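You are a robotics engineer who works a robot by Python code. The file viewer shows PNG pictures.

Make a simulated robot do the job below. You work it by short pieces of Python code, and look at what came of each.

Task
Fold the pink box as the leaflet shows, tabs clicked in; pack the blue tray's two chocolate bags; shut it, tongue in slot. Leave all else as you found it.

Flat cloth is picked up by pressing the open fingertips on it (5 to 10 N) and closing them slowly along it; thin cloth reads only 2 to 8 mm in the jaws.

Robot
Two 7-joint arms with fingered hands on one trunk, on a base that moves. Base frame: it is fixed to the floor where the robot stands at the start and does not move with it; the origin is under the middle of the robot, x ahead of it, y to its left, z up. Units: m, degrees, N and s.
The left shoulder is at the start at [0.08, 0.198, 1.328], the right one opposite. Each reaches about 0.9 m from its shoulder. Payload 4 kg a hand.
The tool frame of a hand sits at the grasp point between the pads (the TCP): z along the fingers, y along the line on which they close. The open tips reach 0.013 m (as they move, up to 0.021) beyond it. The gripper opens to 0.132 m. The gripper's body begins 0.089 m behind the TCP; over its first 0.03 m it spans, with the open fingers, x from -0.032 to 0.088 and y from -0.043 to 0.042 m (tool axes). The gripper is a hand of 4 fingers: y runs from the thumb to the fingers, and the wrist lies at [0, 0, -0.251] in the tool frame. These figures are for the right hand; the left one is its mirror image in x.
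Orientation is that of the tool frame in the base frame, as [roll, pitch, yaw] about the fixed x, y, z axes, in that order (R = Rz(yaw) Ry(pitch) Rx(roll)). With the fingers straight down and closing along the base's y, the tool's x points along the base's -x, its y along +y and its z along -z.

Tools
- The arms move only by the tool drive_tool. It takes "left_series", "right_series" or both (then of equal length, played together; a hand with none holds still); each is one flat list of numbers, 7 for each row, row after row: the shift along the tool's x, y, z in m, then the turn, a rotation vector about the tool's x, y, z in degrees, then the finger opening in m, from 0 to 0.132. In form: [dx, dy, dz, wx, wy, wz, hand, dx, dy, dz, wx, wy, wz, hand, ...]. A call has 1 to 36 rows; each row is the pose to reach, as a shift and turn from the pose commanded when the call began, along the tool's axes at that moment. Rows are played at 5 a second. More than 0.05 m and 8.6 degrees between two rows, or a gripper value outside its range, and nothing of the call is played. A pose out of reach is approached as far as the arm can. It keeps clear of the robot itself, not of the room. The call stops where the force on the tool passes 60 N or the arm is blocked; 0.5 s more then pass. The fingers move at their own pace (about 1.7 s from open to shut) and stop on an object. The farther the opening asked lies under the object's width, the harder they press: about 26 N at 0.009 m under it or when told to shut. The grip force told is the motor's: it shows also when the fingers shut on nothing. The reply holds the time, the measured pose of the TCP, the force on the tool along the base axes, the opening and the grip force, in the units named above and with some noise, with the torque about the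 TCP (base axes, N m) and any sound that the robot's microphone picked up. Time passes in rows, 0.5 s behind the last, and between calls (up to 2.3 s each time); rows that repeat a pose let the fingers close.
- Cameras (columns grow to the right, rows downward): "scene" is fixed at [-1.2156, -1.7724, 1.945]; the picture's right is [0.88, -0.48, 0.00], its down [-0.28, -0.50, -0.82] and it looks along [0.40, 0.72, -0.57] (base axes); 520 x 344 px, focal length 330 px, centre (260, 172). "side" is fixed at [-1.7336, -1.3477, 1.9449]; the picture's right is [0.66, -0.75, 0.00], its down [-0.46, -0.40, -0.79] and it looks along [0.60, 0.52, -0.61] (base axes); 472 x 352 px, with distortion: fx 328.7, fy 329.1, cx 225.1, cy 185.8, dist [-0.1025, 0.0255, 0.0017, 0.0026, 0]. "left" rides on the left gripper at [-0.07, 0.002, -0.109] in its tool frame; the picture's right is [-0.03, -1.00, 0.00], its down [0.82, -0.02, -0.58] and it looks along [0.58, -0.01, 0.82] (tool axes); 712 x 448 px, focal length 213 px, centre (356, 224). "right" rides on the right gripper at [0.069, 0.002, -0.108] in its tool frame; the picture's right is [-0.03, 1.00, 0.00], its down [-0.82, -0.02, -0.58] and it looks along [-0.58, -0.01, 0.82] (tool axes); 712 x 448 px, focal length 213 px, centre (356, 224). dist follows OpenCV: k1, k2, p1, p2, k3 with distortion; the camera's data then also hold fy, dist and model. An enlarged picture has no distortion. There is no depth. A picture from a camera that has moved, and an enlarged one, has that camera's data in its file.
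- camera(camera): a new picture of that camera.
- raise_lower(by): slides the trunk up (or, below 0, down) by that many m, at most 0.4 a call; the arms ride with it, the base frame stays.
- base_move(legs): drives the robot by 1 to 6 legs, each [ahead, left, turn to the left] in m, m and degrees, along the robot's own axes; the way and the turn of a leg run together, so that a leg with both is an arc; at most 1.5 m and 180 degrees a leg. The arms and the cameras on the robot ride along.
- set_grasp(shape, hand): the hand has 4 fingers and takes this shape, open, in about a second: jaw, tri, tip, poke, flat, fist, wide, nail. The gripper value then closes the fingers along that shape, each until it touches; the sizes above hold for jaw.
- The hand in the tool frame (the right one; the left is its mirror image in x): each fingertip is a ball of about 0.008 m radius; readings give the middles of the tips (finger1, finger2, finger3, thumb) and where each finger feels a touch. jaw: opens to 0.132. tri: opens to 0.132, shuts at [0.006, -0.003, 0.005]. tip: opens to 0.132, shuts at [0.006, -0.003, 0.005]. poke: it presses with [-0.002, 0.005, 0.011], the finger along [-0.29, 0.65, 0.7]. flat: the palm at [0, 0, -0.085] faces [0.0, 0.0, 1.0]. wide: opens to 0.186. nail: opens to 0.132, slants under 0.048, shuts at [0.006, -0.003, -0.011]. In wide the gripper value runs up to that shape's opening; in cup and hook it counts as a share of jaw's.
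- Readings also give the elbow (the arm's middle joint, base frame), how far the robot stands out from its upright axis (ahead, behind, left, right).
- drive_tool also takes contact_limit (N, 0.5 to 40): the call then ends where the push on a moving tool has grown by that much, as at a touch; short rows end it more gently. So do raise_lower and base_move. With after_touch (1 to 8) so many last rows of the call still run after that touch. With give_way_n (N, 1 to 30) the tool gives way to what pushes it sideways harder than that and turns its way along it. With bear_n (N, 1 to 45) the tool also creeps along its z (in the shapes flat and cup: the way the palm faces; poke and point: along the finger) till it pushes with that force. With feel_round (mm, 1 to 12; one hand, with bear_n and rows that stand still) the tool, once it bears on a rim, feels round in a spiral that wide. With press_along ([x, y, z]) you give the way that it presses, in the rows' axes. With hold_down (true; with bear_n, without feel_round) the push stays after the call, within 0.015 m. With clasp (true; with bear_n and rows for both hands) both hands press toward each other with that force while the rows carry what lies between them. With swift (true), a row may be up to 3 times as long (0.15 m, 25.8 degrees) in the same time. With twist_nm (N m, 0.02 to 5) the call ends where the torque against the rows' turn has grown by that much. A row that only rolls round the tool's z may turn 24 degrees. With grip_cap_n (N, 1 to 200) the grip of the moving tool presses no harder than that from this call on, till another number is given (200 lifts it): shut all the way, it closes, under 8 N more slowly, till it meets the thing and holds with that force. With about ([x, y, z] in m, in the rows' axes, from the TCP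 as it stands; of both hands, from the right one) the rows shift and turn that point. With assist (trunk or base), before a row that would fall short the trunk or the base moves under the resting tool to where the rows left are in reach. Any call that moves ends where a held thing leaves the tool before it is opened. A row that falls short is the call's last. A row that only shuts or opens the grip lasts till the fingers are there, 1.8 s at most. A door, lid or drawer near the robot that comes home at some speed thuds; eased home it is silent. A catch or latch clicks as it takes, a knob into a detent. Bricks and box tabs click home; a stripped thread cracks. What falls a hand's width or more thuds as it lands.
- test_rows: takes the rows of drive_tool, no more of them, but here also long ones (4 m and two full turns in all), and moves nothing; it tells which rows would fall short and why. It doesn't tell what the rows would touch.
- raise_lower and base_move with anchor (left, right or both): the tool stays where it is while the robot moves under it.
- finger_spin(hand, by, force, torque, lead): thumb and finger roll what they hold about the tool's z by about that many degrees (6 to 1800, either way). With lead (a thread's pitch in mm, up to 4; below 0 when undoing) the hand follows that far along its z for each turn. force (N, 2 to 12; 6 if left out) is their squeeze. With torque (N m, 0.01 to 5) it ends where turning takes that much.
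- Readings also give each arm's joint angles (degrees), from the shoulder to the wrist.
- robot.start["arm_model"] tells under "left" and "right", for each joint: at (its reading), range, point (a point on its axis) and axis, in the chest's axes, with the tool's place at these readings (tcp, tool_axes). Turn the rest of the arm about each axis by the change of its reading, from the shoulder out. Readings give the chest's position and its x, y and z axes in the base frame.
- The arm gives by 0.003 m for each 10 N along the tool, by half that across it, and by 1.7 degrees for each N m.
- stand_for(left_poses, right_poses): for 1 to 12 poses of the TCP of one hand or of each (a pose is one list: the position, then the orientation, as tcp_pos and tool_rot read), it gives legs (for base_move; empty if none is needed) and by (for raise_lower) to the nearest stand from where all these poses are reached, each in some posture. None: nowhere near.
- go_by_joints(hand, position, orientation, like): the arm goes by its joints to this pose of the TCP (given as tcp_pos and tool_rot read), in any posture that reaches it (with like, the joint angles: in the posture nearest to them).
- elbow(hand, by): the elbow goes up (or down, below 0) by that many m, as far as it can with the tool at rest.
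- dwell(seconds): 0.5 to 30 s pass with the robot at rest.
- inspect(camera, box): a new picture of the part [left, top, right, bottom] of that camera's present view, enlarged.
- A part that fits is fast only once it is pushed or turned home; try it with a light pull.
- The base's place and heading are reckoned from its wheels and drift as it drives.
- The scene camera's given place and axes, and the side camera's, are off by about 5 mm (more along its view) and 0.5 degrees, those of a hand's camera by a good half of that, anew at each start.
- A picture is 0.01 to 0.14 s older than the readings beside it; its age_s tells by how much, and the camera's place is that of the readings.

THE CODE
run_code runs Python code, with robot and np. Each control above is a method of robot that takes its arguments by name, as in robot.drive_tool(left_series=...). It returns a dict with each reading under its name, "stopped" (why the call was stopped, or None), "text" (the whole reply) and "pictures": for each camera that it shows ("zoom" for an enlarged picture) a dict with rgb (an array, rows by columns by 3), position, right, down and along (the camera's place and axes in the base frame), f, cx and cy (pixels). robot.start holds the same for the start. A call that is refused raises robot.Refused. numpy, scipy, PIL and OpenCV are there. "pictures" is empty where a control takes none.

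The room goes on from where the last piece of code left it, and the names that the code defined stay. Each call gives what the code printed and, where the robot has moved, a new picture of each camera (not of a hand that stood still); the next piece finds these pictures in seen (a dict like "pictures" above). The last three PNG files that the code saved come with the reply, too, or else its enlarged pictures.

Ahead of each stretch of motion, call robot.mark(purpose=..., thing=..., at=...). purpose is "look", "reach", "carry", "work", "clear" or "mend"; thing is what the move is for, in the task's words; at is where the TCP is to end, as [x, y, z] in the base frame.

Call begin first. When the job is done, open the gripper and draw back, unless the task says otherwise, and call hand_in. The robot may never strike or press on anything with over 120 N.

Request:
begin()

```text
The code runs in /workdir/runs/start0.
clock: 0.0
left_tcp_pos: [0.4584, -0.0073, 0.9273]
left_tool_rot: [180.0, 0.0, -180.0]
left_force: [-0.4, 0.3, 0.5]
left_wrist_torque: [-0.01, 0.02, 0.03]
left_width: 0.132
left_finger_force: 0.1
left_shape: jaw
left_fingertips: [[-0.0178, 0.0738, 0.0051], [0.0178, 0.0746, 0.005], [0.0183, -0.0737, 0.0055], [-0.0184, -0.0738, 0.0055]]
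left_joint angles: [-28.3, -0.9, 46.5, 72.4, 106.4, 163.2, -135.3]
left_elbow: [0.2048, 0.1303, 1.0652]
right_tcp_pos: [0.2565, -0.3815, 0.8978]
right_tool_rot: [-180.0, 0.0, 180.0]
right_force: [-0.8, -0.2, 0.8]
right_wrist_torque: [-0.01, -0.02, -0.02]
right_width: 0.132
right_finger_force: 0.1
right_shape: jaw
right_fingertips: [[0.0181, 0.0738, 0.0051], [-0.018, 0.0745, 0.005], [-0.0179, -0.0744, 0.0046], [0.0177, -0.0736, 0.0049]]
right_joint angles: [46.5, -37.7, 49.4, 106.3, 106.1, 163.6, -30.4]
right_elbow: [0.0579, -0.173, 1.0391]
trunk travel left (down, up): [-0.738, 0.102]
robot x, y, heading: [-0.004, 0.0014, -0.3]
stands out: [0.554, 0.275, 0.289, 0.465]
chest position: [0.0015, -0.0011, 1.3279]
chest axes: [[1.0, 0.0, -0.0013], [0.0, 1.0, 0.0008], [0.0013, -0.0008, 1.0]]
at 0 s; pictures: scene, right, left, side
```

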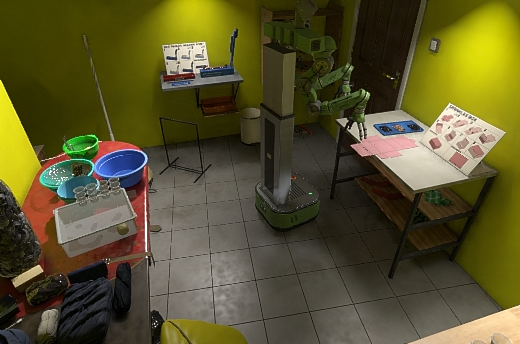

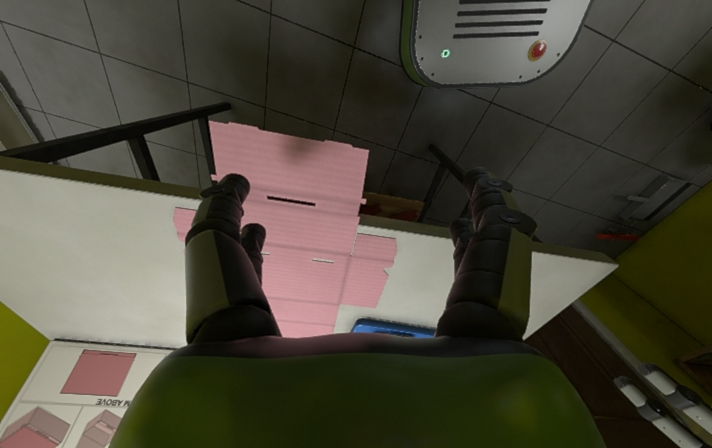

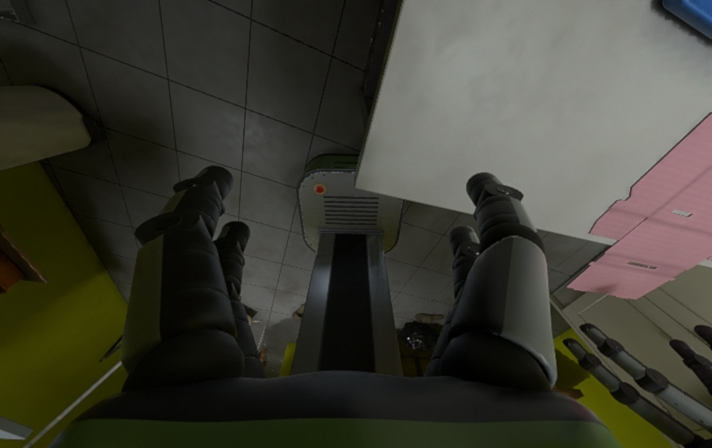

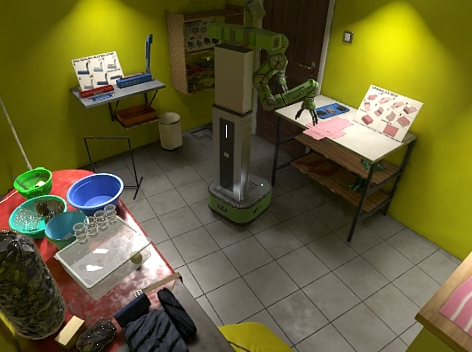

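```python
import json
print(robot.start.keys())
for k,v in robot.start['pictures'].items():
    print(k,{a:(b if a!='rgb' else b.shape) for a,b in v.items()})
print(json.dumps(robot.start['arm_model']))
r=robot.inspect(camera='scene',box=[415,95,510,180])
r=robot.inspect(camera='scene',box=[340,105,440,175])
r=robot.inspect(camera='side',box=[350,80,430,145])
```

```text
dict_keys(['stopped', 'text', 'clock', 'left_tcp_pos', 'left_tool_rot', 'left_force', 'left_wrist_torque', 'left_width', 'left_finger_force', 'left_shape', 'left_fingertips', 'left_joint angles', 'left_elbow', 'right_tcp_pos', 'right_tool_rot', 'right_force', 'right_wrist_torque', 'right_width', 'right_finger_force', 'right_shape', 'right_fingertips', 'right_joint angles', 'right_elbow', 'trunk travel left (down, up)', 'robot x, y, heading', 'stands out', 'chest position', 'chest axes', 'pictures', 'arm_model'])
scene {'position': array([-1.2156, -1.7724,  1.945 ]), 'right': array([ 0.8755, -0.4832,  0.    ]), 'down': array([-0.2762, -0.5004, -0.8205]), 'along': array([ 0.3965,  0.7184, -0.5716]), 'f': 329.9, 'cx': 260.0, 'cy': 172.0, 'age_s': 0.07, 'rgb': (344, 520, 3)}
right {'position': array([ 0.1867, -0.3796,  1.0076]), 'right': array([2.420e-02, 9.997e-01, 6.000e-04]), 'down': array([ 0.817 , -0.0201,  0.5763]), 'along': array([ 0.5761, -0.0135, -0.8172]), 'f': 213.2, 'cx': 356.0, 'cy': 224.0, 'age_s': 0.019, 'rgb': (448, 712, 3)}
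left {'position': array([ 0.5308, -0.0035,  1.0356]), 'right': array([ 2.410e-02, -9.997e-01, -8.000e-04]), 'down': array([-0.816 , -0.0201,  0.5777]), 'along': array([-0.5777, -0.0133, -0.8162]), 'f': 213.2, 'cx': 356.0, 'cy': 224.0, 'age_s': 0.029, 'rgb': (448, 712, 3)}
side {'position': array([-1.7336, -1.3477,  1.9449]), 'right': array([ 0.6588, -0.7523,  0.    ]), 'down': array([-0.4601, -0.403 , -0.7911]), 'along': array([ 0.5952,  0.5212, -0.6117]), 'f': 328.7, 'cx': 225.1, 'cy': 185.8, 'fy': 329.1, 'dist': array([-0.1025,  0.0255,  0.0017,  0.0026,  0.    ]), 'model': 'radial', 'age_s': 0.057, 'rgb': (352, 472, 3)}
{"left": {"at": [-28.28, -0.91, 46.49, 72.36, 106.41, 163.24, -135.29], "range": [[-107.0, 107.0], [-66.0, 124.0], [-26.0, 95.0], [2.0, 147.0], [-164.0, 164.0], [-164.0, 164.0], [-172.0, 172.0]], "point": [[0.0781, 0.1986, 0.1001], [0.0783, 0.1986, 0.0001], [0.0761, 0.1997, -0.1678], [0.2041, 0.1309, -0.2594], [0.2949, 0.082, -0.2454], [0.4562, -0.0048, -0.1479], [0.4563, -0.0049, -0.2179]], "axis": [[-0.0013, 0.0008, 1.0], [-0.4738, -0.8806, 0.0001], [-0.4738, -0.8806, 0.0001], [-0.4738, -0.8806, 0.0001], [-0.7774, 0.4182, -0.4698], [-0.6165, 0.6096, 0.4983], [-0.0019, 0.0011, 1.0]], "slides": [false, false, false, false, false, false, false], "tcp": [0.4567, -0.0051, -0.3993], "tool_axes": [[-1.0, -0.0002, -0.0019], [-0.0002, 1.0, -0.0011], [0.0019, -0.0011, -1.0]]}, "right": {"at": [46.5, -37.72, 49.41, 106.3, 106.13, 163.56, -30.37], "range": [[-107.0, 107.0], [-66.0, 124.0], [-26.0, 95.0], [2.0, 147.0], [-164.0, 164.0], [-164.0, 164.0], [-172.0, 172.0]], "point": [[0.0781, -0.1964, 0.1004], [0.0783, -0.1965, 0.0004], [0.0077, -0.1221, -0.1326], [0.0556, -0.1725, -0.2897], [0.1266, -0.2473, -0.2755], [0.2526, -0.3801, -0.1778], [0.2527, -0.3802, -0.2478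]], "axis": [[0.0013, -0.0008, -1.0], [-0.7254, -0.6884, -0.0004], [-0.7254, -0.6884, -0.0004], [-0.7254, -0.6884, -0.0004], [0.6072, -0.6401, 0.4706], [0.7479, -0.4384, -0.4985], [0.0018, -0.0009, -1.0]], "slides": [false, false, false, false, false, false, false], "tcp": [0.253, -0.3803, -0.4292], "tool_axes": [[-1.0, 0.0001, -0.0018], [0.0001, 1.0, -0.0009], [0.0018, -0.0009, -1.0]]}}
at 0 s; pictures: 002_zoom.png, 003_zoom.png, 004_zoom.png
```

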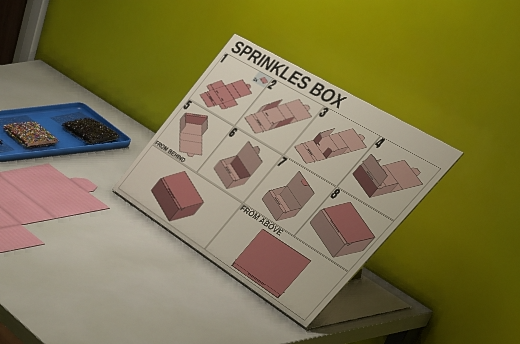

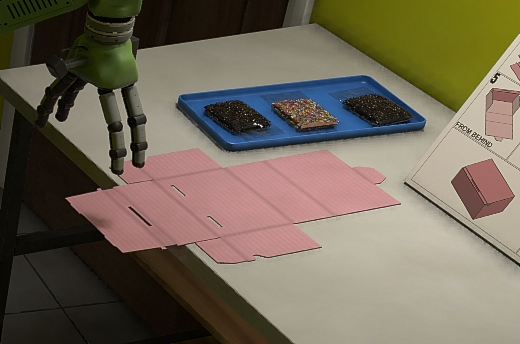

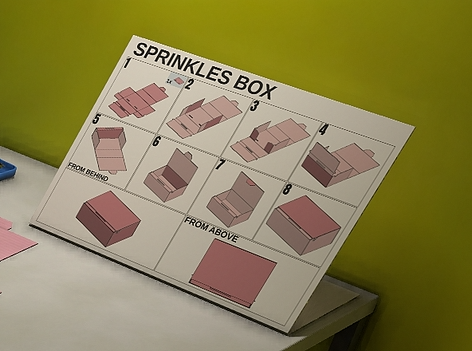

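```python
from PIL import Image
import cv2
def zoom(cam,box,name=None,scale=1):
    r=robot.inspect(camera=cam,box=box)
    p=r['pictures']['zoom']
    if name:
        im=Image.fromarray(p['rgb'])
        if scale!=1: im=im.resize((int(im.width*scale),int(im.height*scale)),Image.LANCZOS)
        im.save(name)
    return p
p=zoom('side',[362,86,402,116],'a.png',2); print({a:(b if a!='rgb' else b.shape) for a,b in p.items()})
p=zoom('side',[385,92,425,122],'b.png',2)
p=zoom('side',[357,100,417,140],'c.png',2)
```

```text
{'position': array([-1.7336, -1.3477,  1.9449]), 'right': array([ 0.6588, -0.7523,  0.    ]), 'down': array([-0.4601, -0.403 , -0.7911]), 'along': array([ 0.5952,  0.5212, -0.6117]), 'f': 3560.9, 'cx': -1512.5, 'cy': 1122.8, 'age_s': 0.057, 'rgb': (351, 472, 3)}
at 0 s; pictures: a.png, b.png, c.png
```

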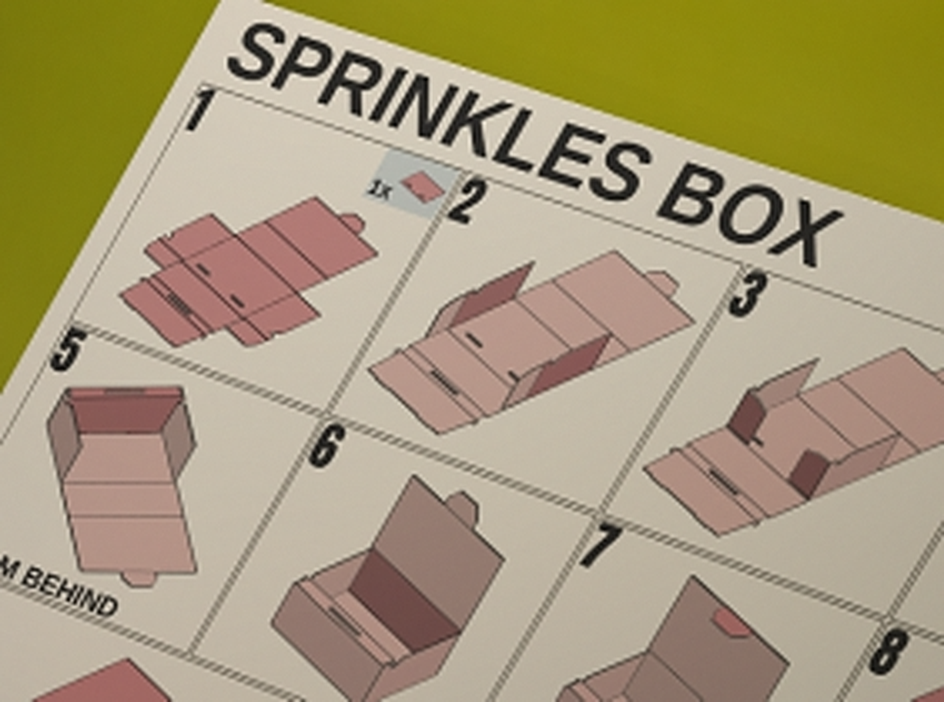

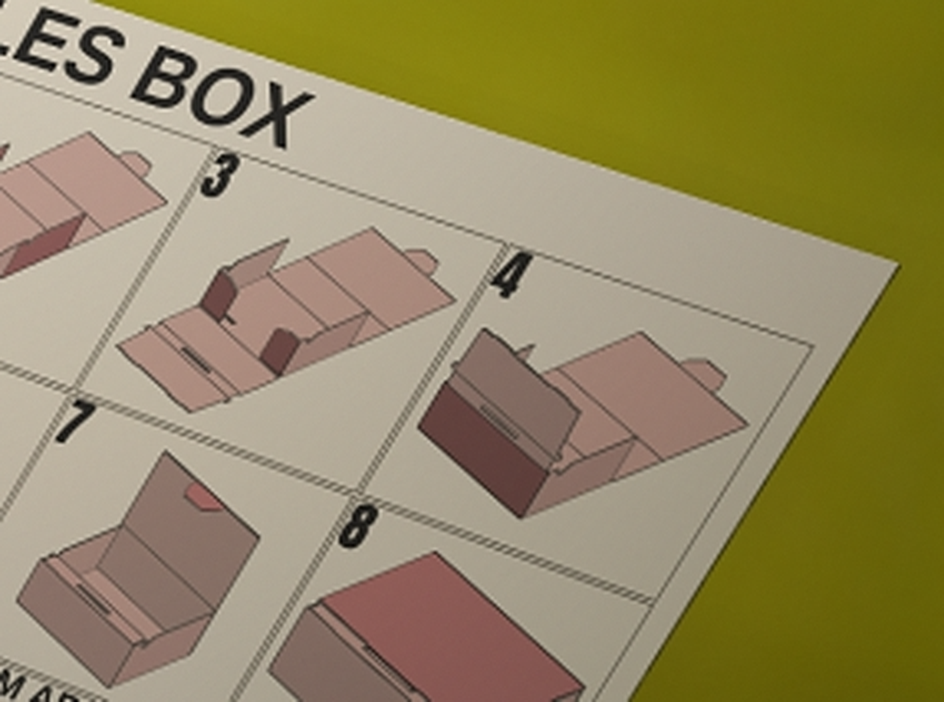

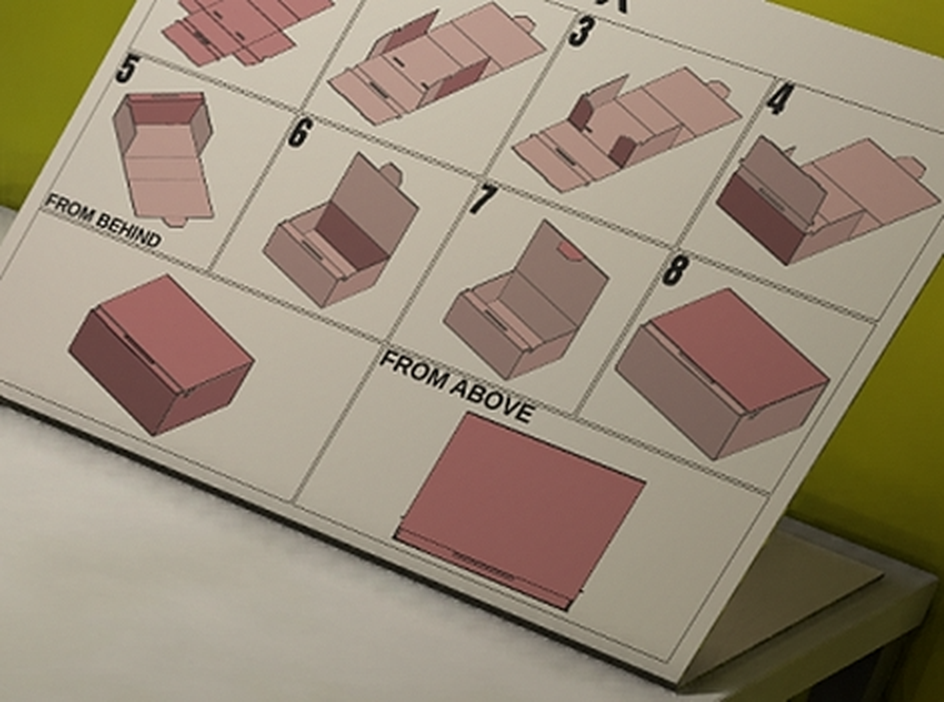

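```python
p=zoom('scene',[348,128,418,166],'a.png',2.5)
p=zoom('side',[298,112,358,148],'b.png',2.5)
p=zoom('right',[160,100,420,350],'c.png',2)
```

```text
at 0 s; pictures: a.png, b.png, c.png
```

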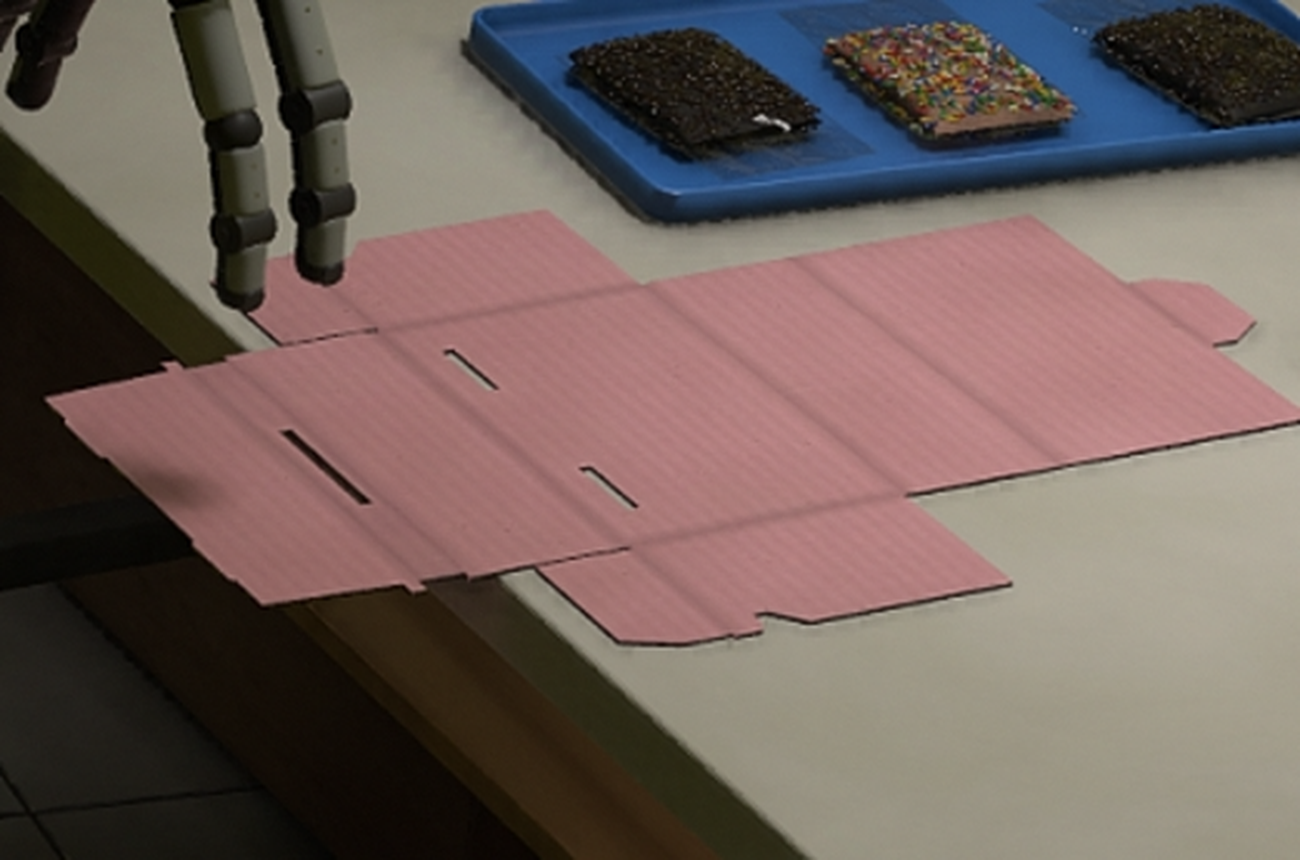

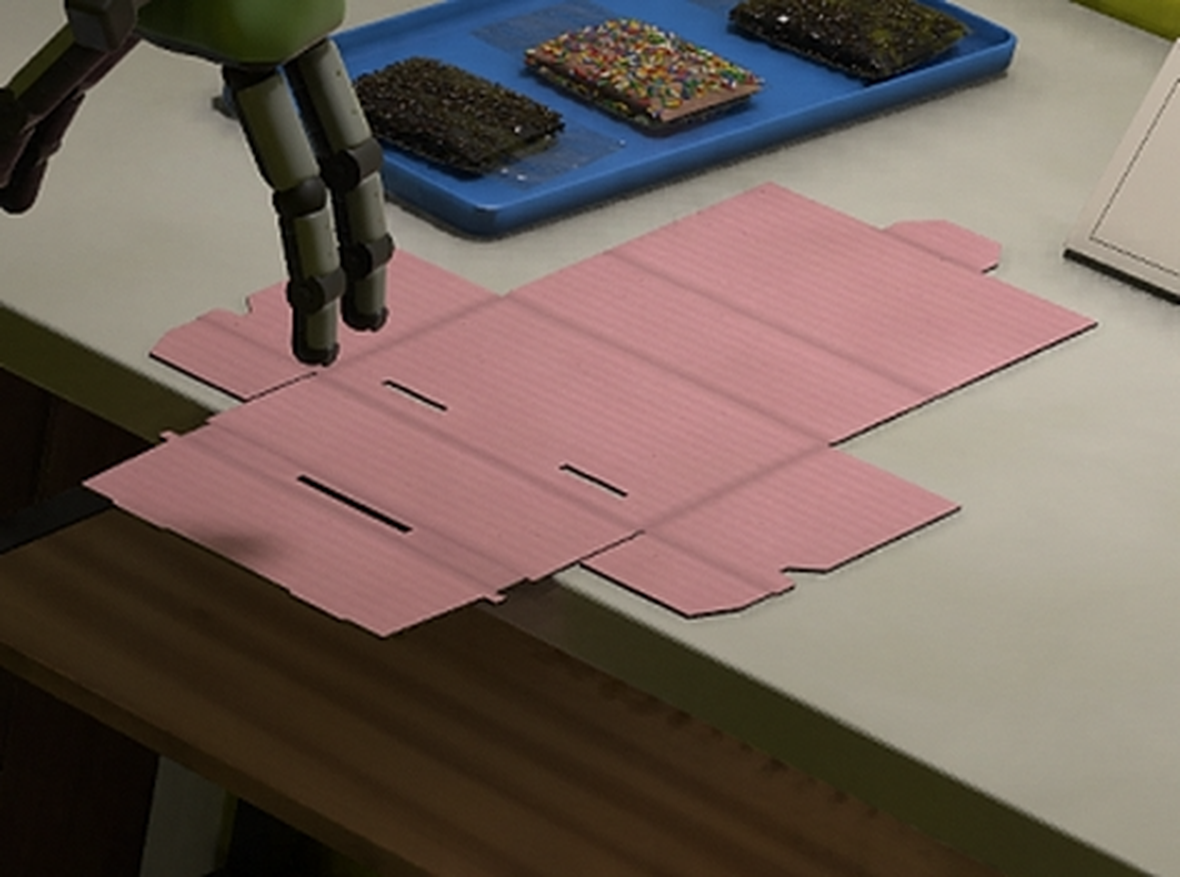

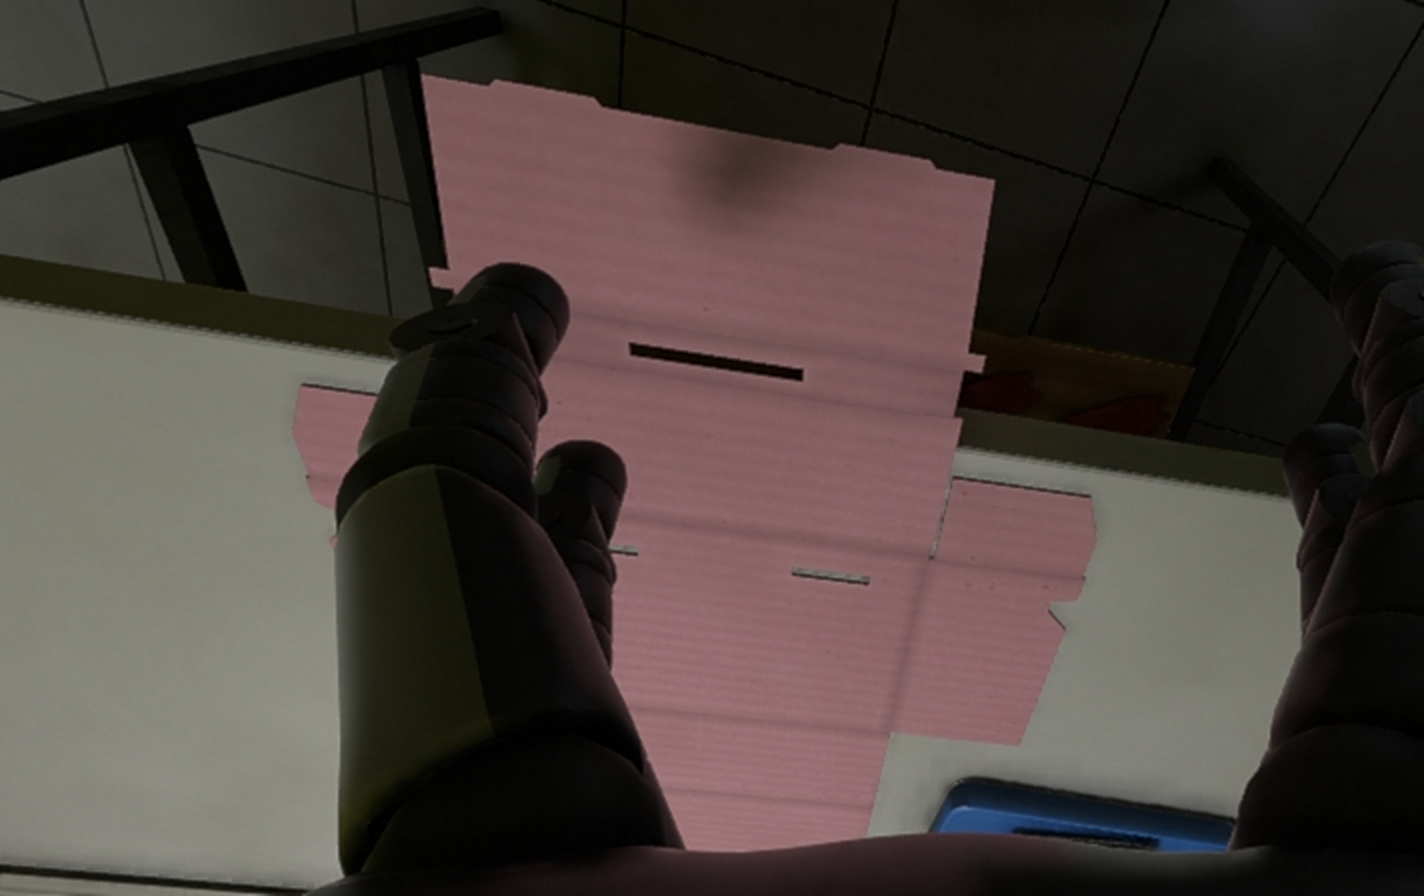

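```python
def ray(p,u,v):
    d=p['along']+p['right']*(u-p['cx'])/p['f']+p['down']*(v-p['cy'])/p.get('fy',p['f'])
    return np.array(p['position']),d/np.linalg.norm(d)
def tri(rays):
    A=np.zeros((3,3));b=np.zeros(3)
    for o,d in rays:
        M=np.eye(3)-np.outer(d,d);A+=M;b+=M@o
    x=np.linalg.solve(A,b)
    return x,[np.linalg.norm(np.cross(x-o,d)) for o,d in rays]
def onz(p,u,v,z):
    o,d=ray(p,u,v);return o+d*(z-o[2])/d[2]
def proj(p,X):
    d=np.array(X)-p['position'];z=d@p['along']
    return np.array([p['cx']+p['f']*(d@p['right'])/z,p['cy']+p.get('fy',p['f'])*(d@p['down'])/z])
pa=zoom('scene',[348,128,418,166]);pb=zoom('side',[298,112,358,148]);pc=zoom('right',[160,100,420,350])
def s(u,v,k): return ((u+.5)/k-.5,(v+.5)/k-.5)
pts={
'inner_L':((45,398),(83,484),(995,180)),
'inner_R':((264,604),(385,636),(421,74)),
'slotT_L':((287,431),(302,477),(803,375)),
'slotT_R':((366,503),(408,530),(630,349)),
'base_backL':((645,284),(503,296),(891,733)),
'base_frontL':((378,329),(317,373),(933,558)),
'sideL_back':((547,210),None,(1020,745)),
'earL_front':((None),(150,355),(1090,495)),
'earR_front':((619,643),(690,616),(301,384)),
'lidL':((1031,215),(768,183),None),
'sideR_back':((1012,583),(960,508),None),
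'base_backR':((906,494),(831,444),None),
'base_frontR':((630,547),(642,532),None),
}
np.set_printoptions(precision=4,suppress=True)
for k,(a,b,c) in pts.items():
    R=[]
    if a:R.append(ray(pa,*s(*a,2.5)))
    if b:R.append(ray(pb,*s(*b,2.5)))
    if c:R.append(ray(pc,*s(*c,2)))
    x,e=tri(R);print(k,x,np.array(e))
```

```text
inner_L [ 0.2488 -0.3688  0.8046] [0.0141 0.0115 0.0033]
inner_R [ 0.2214 -0.5112  0.8029] [0.0142 0.0105 0.0045]
slotT_L [ 0.3095 -0.4284  0.8032] [0.0153 0.0104 0.0053]
slotT_R [ 0.2987 -0.4796  0.8033] [0.0151 0.0105 0.005 ]
base_backL [ 0.5063 -0.412   0.7991] [0.0174 0.0105 0.0077]
base_frontL [ 0.3913 -0.3899  0.802 ] [0.0164 0.0101 0.0065]
sideL_back [ 0.5175 -0.354   0.8049] [0.0123 0.0123]
earL_front [ 0.3598 -0.3312  0.7928] [0.0023 0.0023]
earR_front [ 0.3106 -0.5889  0.8013] [0.0153 0.0098 0.0059]
lidL [ 0.7261 -0.4186  0.7761] [0.0129 0.0129]
sideR_back [ 0.5052 -0.6059  0.7761] [0.0116 0.0116]
base_backR [ 0.5168 -0.5462  0.7783] [0.0115 0.0115]
base_frontR [ 0.4044 -0.5219  0.7764] [0.0112 0.0112]
at 0 s; pictures: 011_zoom.png, 012_zoom.png, 013_zoom.png
```

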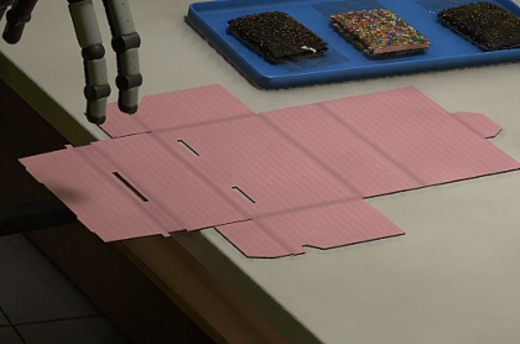

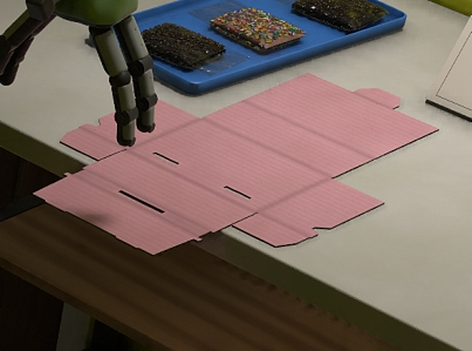

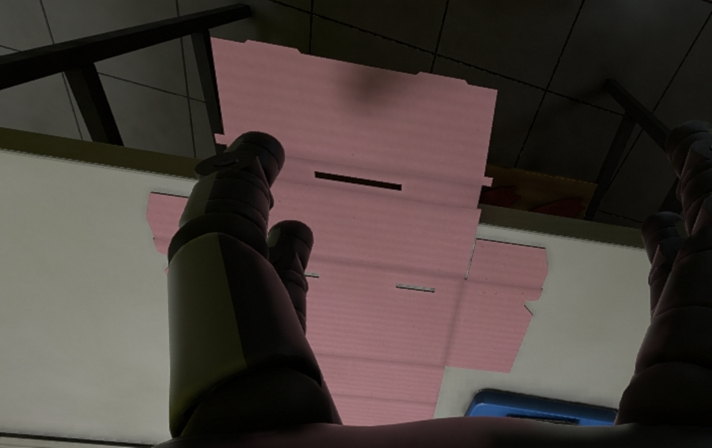

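```python
pl=zoom('left',[540,90,712,310],'a.png',2)
pl2=zoom('left',[330,0,712,240],'b.png',2)
print({a:(b if a!='rgb' else b.shape) for a,b in pl.items()})
pr=zoom('right',[330,190,640,360],'c.png',2)
```

```text
{'position': array([ 0.5308, -0.0035,  1.0356]), 'right': array([ 0.0241, -0.9997, -0.0008]), 'down': array([-0.816 , -0.0201,  0.5777]), 'along': array([-0.5777, -0.0133, -0.8162]), 'f': 434.2, 'cx': -12.9, 'cy': 272.9, 'age_s': 0.029, 'rgb': (448, 712, 3)}
at 0 s; pictures: a.png, b.png, c.png
```

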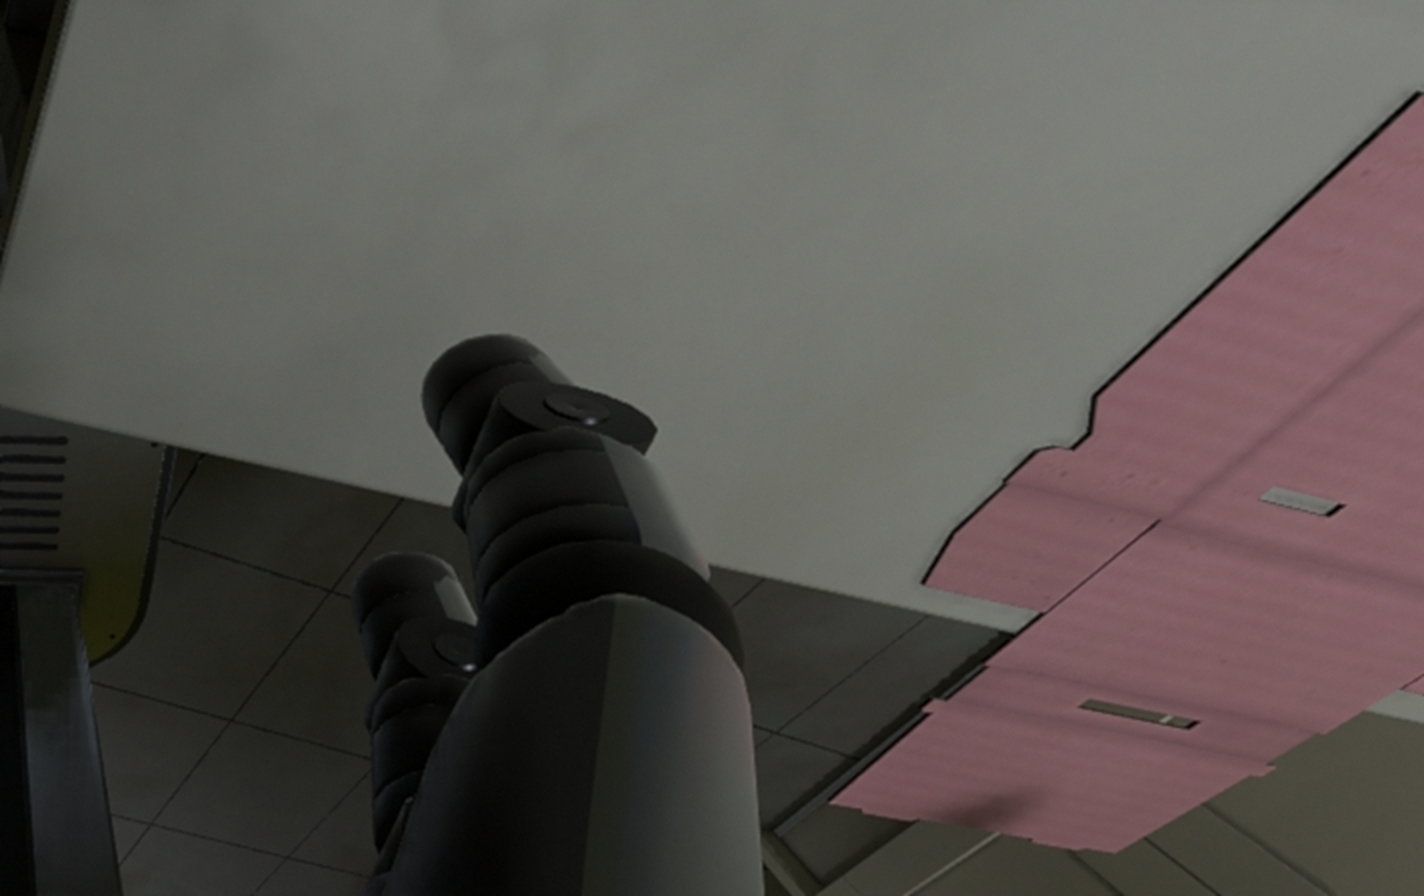

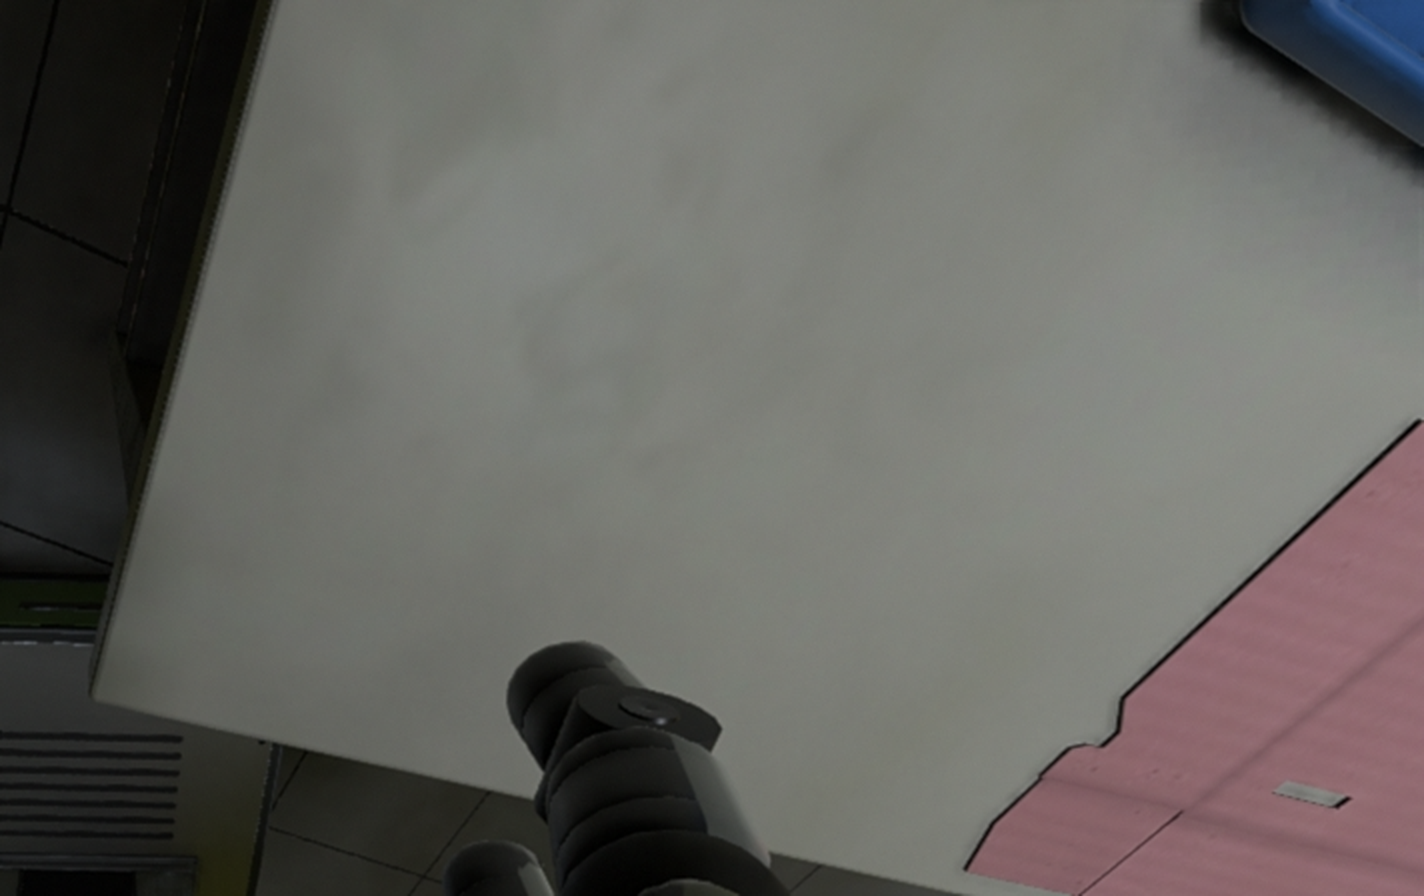

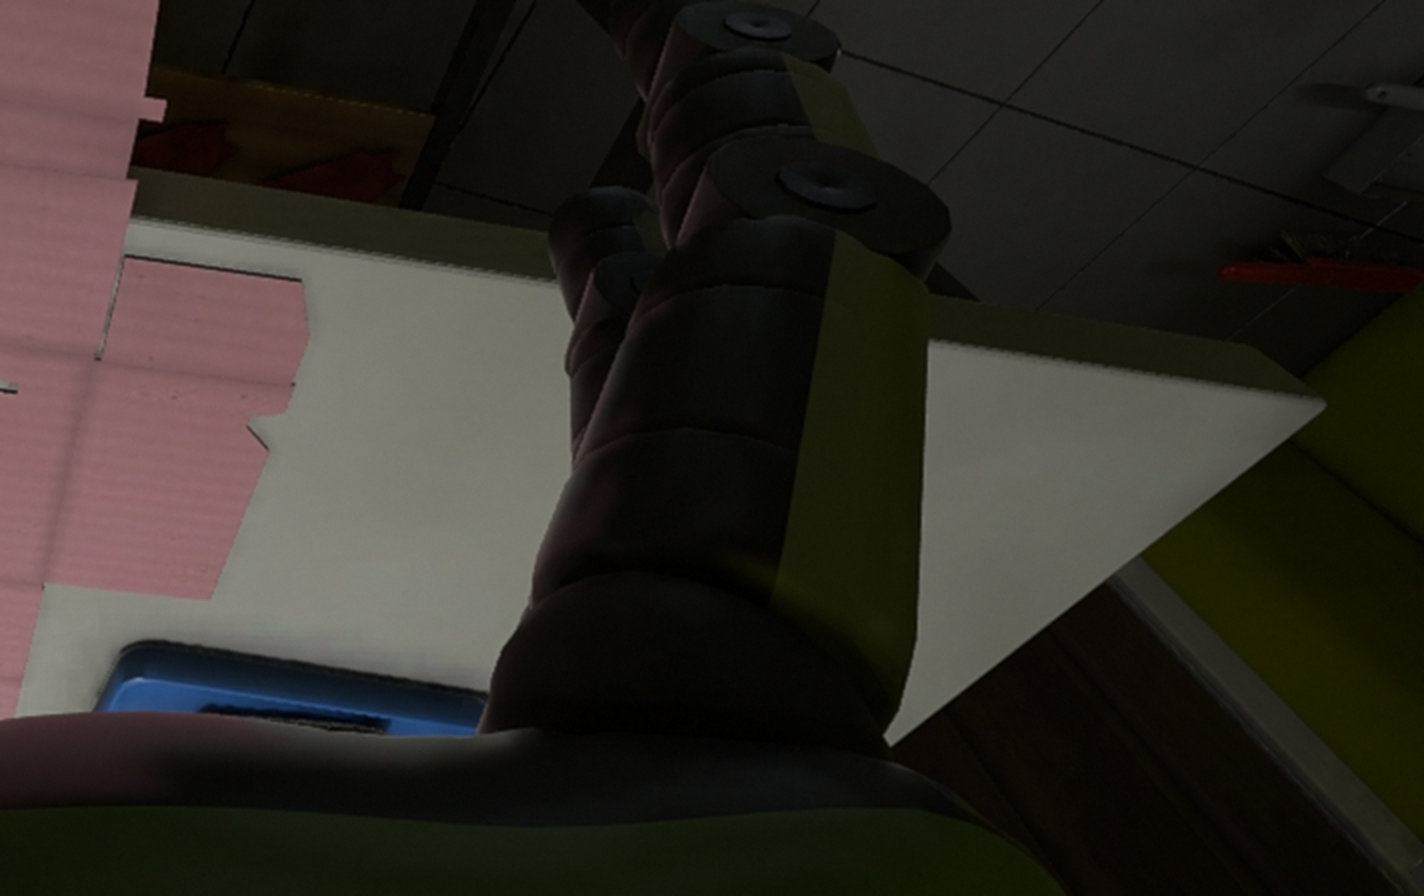

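```python
pairs={'inner_L':((832,803),(995,180)),'inner_R':((1116,852),(421,74)),'slotT_L':((1083,705),(803,375)),'slotT_R':((1196,724),(630,349)),
'base_frontL':((1159,521),(933,558)),'earL_front':((924,582),(1090,495)),'sideL_back':((1420,93),(1020,745)),'slotL_L':((1266,492),(869,581)),'slotL_R':((1338,512),(793,571))}
for k,(a,c) in pairs.items():
    x,e=tri([ray(pl,*s(*a,2)),ray(pc,*s(*c,2))]);print(k,x,np.array(e))
print('corner',tri([ray(pl2,*s(92,697,2)),ray(pr,*s(1326,404,2))]))
```

```text
inner_L [ 0.2449 -0.3678  0.8026] [0.0015 0.0015]
inner_R [ 0.2165 -0.5079  0.804 ] [0.0006 0.0006]
slotT_L [ 0.3032 -0.427   0.8028] [0.0004 0.0004]
slotT_R [ 0.2936 -0.4784  0.8023] [0. 0.]
base_frontL [ 0.384  -0.3904  0.8007] [0.0004 0.0004]
earL_front [ 0.3563 -0.3341  0.7989] [0.0002 0.0002]
sideL_back [ 0.5067 -0.3548  0.7985] [0.0011 0.0011]
slotL_L [ 0.3956 -0.4152  0.8006] [0.0005 0.0005]
slotL_R [ 0.3892 -0.4433  0.8013] [0.0007 0.0007]
corner (array([ 0.4183, -0.0063,  0.793 ]), [np.float64(0.0031792822499808263), np.float64(0.0031792822499808007)])
at 0 s; pictures: none, as the robot has not moved
```

```python
from PIL import ImageDraw
Z0=0.801
YAW=np.radians(-11.0)
def Rz(a): return np.array([[np.cos(a),-np.sin(a),0],[np.sin(a),np.cos(a),0],[0,0,1]])
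O=np.array([0.3700,-0.4635,Z0])
def rectify(p,O,yaw,xr,yr,z=0,res=0.0005,grid=0.02,name=None,gain=1.0):
    # image: up=+x(box), left=+y
    xs=np.arange(xr[1],xr[0],-res); ys=np.arange(yr[1],yr[0],-res)
    X,Y=np.meshgrid(xs,ys,indexing='ij')
    P=np.stack([X,Y,np.zeros_like(X)+z],-1)@Rz(yaw).T+O
    d=P-p['position'];zz=d@p['along']
    u=p['cx']+p['f']*(d@p['right'])/zz;v=p['cy']+p['f']*(d@p['down'])/zz
    u[zz<=0]=-10
    im=cv2.remap(p['rgb'],u.astype('f4'),v.astype('f4'),cv2.INTER_CUBIC)
    im=np.clip(im.astype(float)*gain,0,255).astype('u1')
    I=Image.fromarray(im);D=ImageDraw.Draw(I)
    if grid:
        for x in np.arange(np.ceil(xr[0]/grid)*grid,xr[1],grid):
            r=(xr[1]-x)/res; D.text((0,r-5),'%d'%round(x*1000),fill=(255,255,0))
            for y in np.arange(np.ceil(yr[0]/grid)*grid,yr[1],grid):
                c=(yr[1]-y)/res; D.line([c-2,r,c+2,r],fill=(0,255,255));D.line([c,r-2,c,r+2],fill=(0,255,255))
        for y in np.arange(np.ceil(yr[0]/grid)*grid,yr[1],grid):
            c=(yr[1]-y)/res; D.text((c-8,0),'%d'%round(y*1000),fill=(255,255,0))
    if name:I.save(name)
    return I
rectify(pc,O,YAW,(-0.17,0.22),(-0.18,0.18),res=0.0004,name='a.png',gain=1.5)
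pa2=zoom('scene',[345,120,425,172]);pb2=zoom('side',[298,105,364,153])
rectify(pa2,O,YAW,(-0.17,0.38),(-0.2,0.3),name='b.png')
rectify(pb2,O,YAW,(-0.17,0.38),(-0.2,0.3),name='c.png')
```

```text
at 0 s; pictures: a.png, b.png, c.png
```

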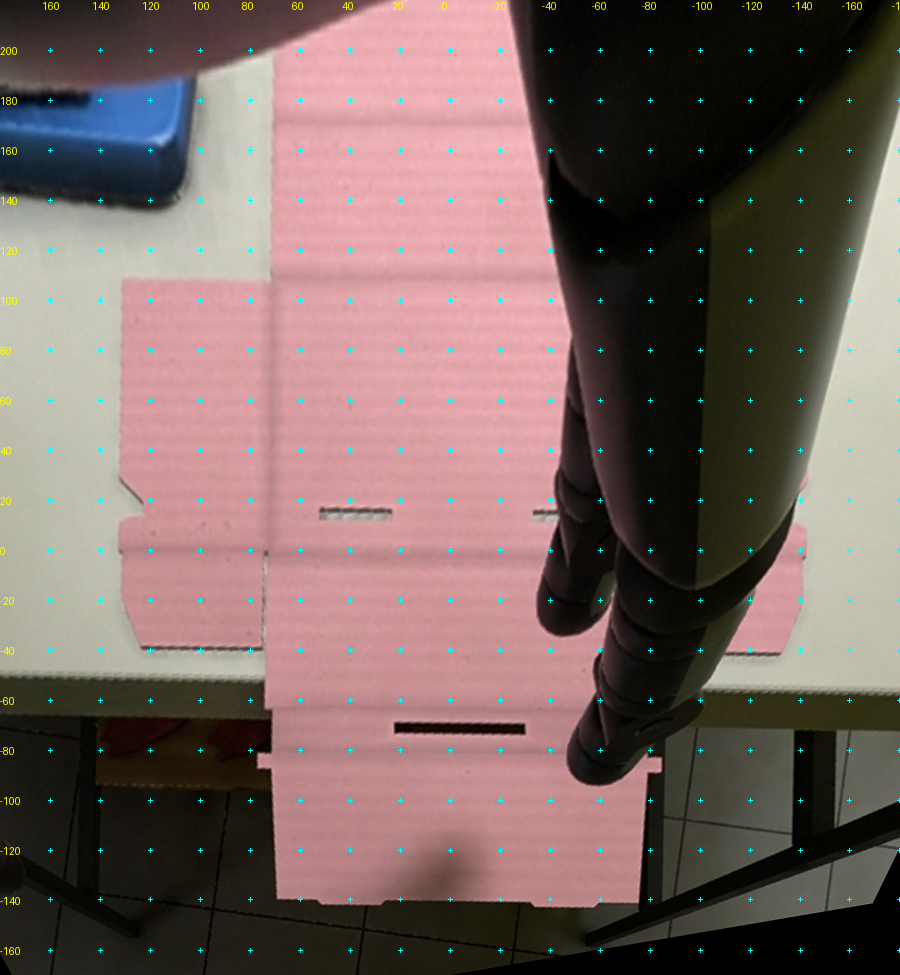

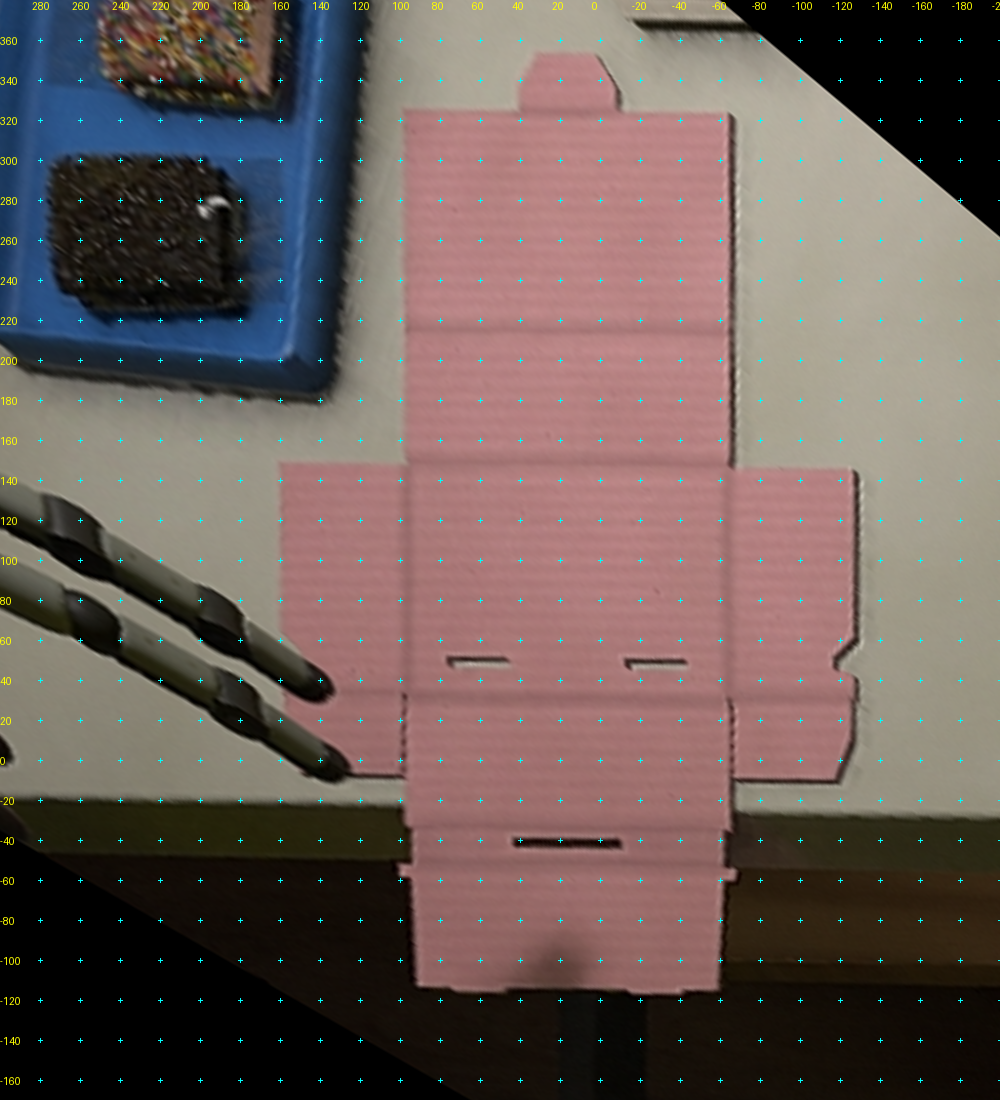

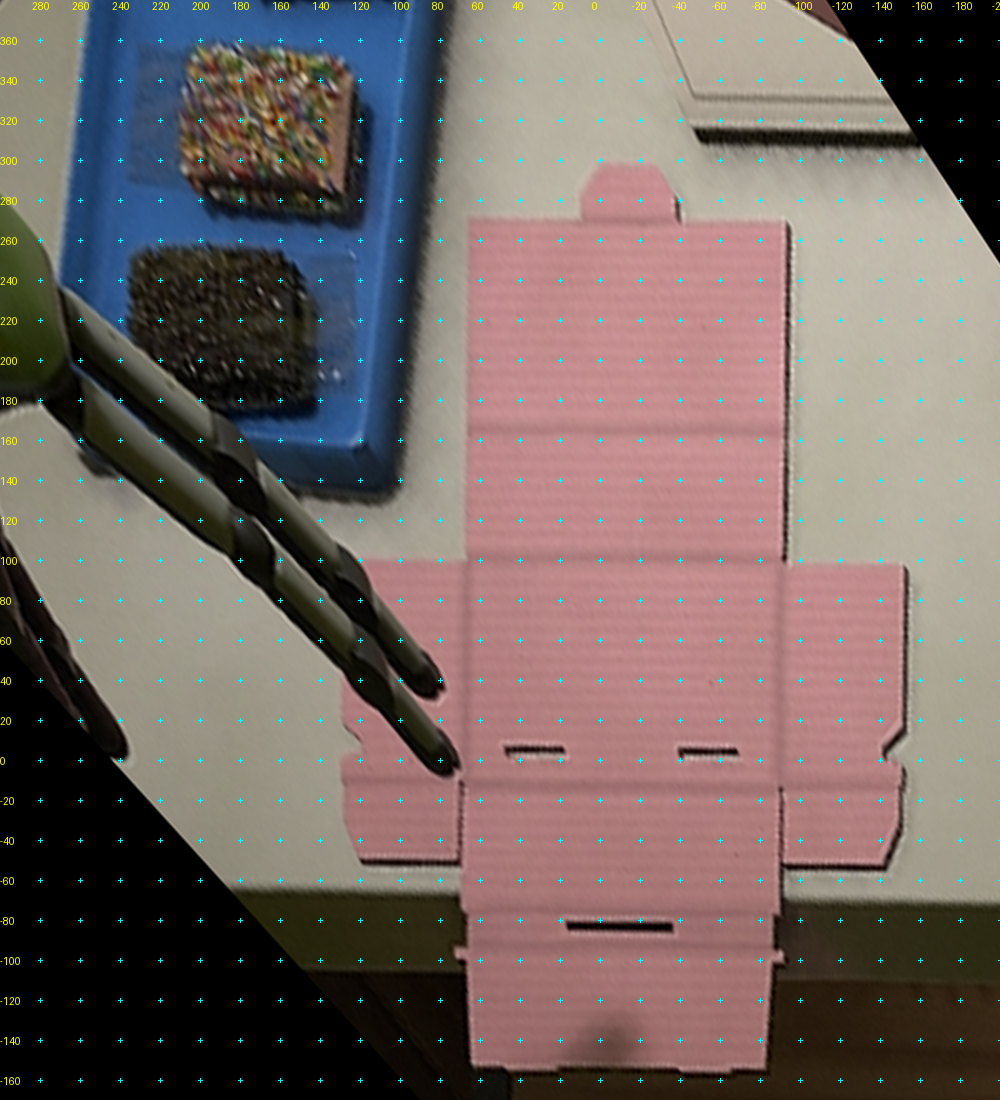

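```python
p=zoom('scene',[290,50,400,150],'a.png',2.5)
p=zoom('side',[250,50,340,135],'b.png',2.5)
p=zoom('scene',[368,114,430,142],'c.png',2.5)
from scipy.spatial.transform import Rotation as Rot
AM=robot.start['arm_model']
def fk(h,q,full=False):
    m=AM[h];R=np.eye(3);t=np.zeros(3);pts=[];axs=[]
    for i in range(7):
        a=np.array(m['axis'][i]);a=a/np.linalg.norm(a);p=np.array(m['point'][i])
        pts.append(R@p+t);axs.append(R@a)
        Ri=Rot.from_rotvec(a*np.radians(q[i]-m['at'][i])).as_matrix()
        t=R@(p-Ri@p)+t;R=R@Ri
    P=R@np.array(m['tcp'])+t;Q=R@np.array(m['tool_axes']).T
    return (P,Q,np.array(pts),np.array(axs)) if full else (P,Q)
for h in ('left','right'):
    print(fk(h,[0,0,0,0,0,0,0],True))
```

```text
(array([ 0.0792,  0.1978, -0.8923]), array([[ 0.0001,  1.    ,  0.0011],
       [ 1.    , -0.0001, -0.0008],
       [-0.0008,  0.0011, -1.    ]]), array([[ 0.0781,  0.1986,  0.1001],
       [ 0.0783,  0.1986,  0.0001],
       [ 0.0784,  0.1984, -0.1678],
       [ 0.1147,  0.1984, -0.3357],
       [ 0.0787,  0.1982, -0.4334],
       [ 0.0789,  0.1981, -0.6409],
       [ 0.079 ,  0.198 , -0.7109]]), array([[-0.0013,  0.0008,  1.    ],
       [-0.    , -1.    ,  0.0008],
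       [-0.    , -1.    ,  0.0008],
       [-0.    , -1.    ,  0.0008],
       [-0.0012,  0.0008,  1.    ],
       [-0.0006, -0.8656,  0.5008],
       [-0.0011,  0.0008,  1.    ]]))
(array([ 0.0794, -0.1971, -0.8921]), array([[-0.0002,  1.    ,  0.0013],
       [ 1.    ,  0.0002, -0.0009],
       [-0.0009,  0.0013, -1.    ]]), array([[ 0.0781, -0.1964,  0.1004],
       [ 0.0783, -0.1964,  0.0004],
       [ 0.0785, -0.1966, -0.1676],
       [ 0.1147, -0.1968, -0.3355],
       [ 0.0789, -0.1968, -0.4332],
       [ 0.0791, -0.197 , -0.6407],
       [ 0.0791, -0.197 , -0.7107]]), array([[ 0.0013, -0.0008, -1.    ],
       [ 0.    , -1.    ,  0.0008],
       [ 0.    , -1.    ,  0.0008],
       [ 0.    , -1.    ,  0.0008],
       [ 0.0013, -0.0008, -1.    ],
       [ 0.0007, -0.8663, -0.4995],
       [ 0.0013, -0.0009, -1.    ]]))
at 0 s; pictures: a.png, b.png, c.png
```

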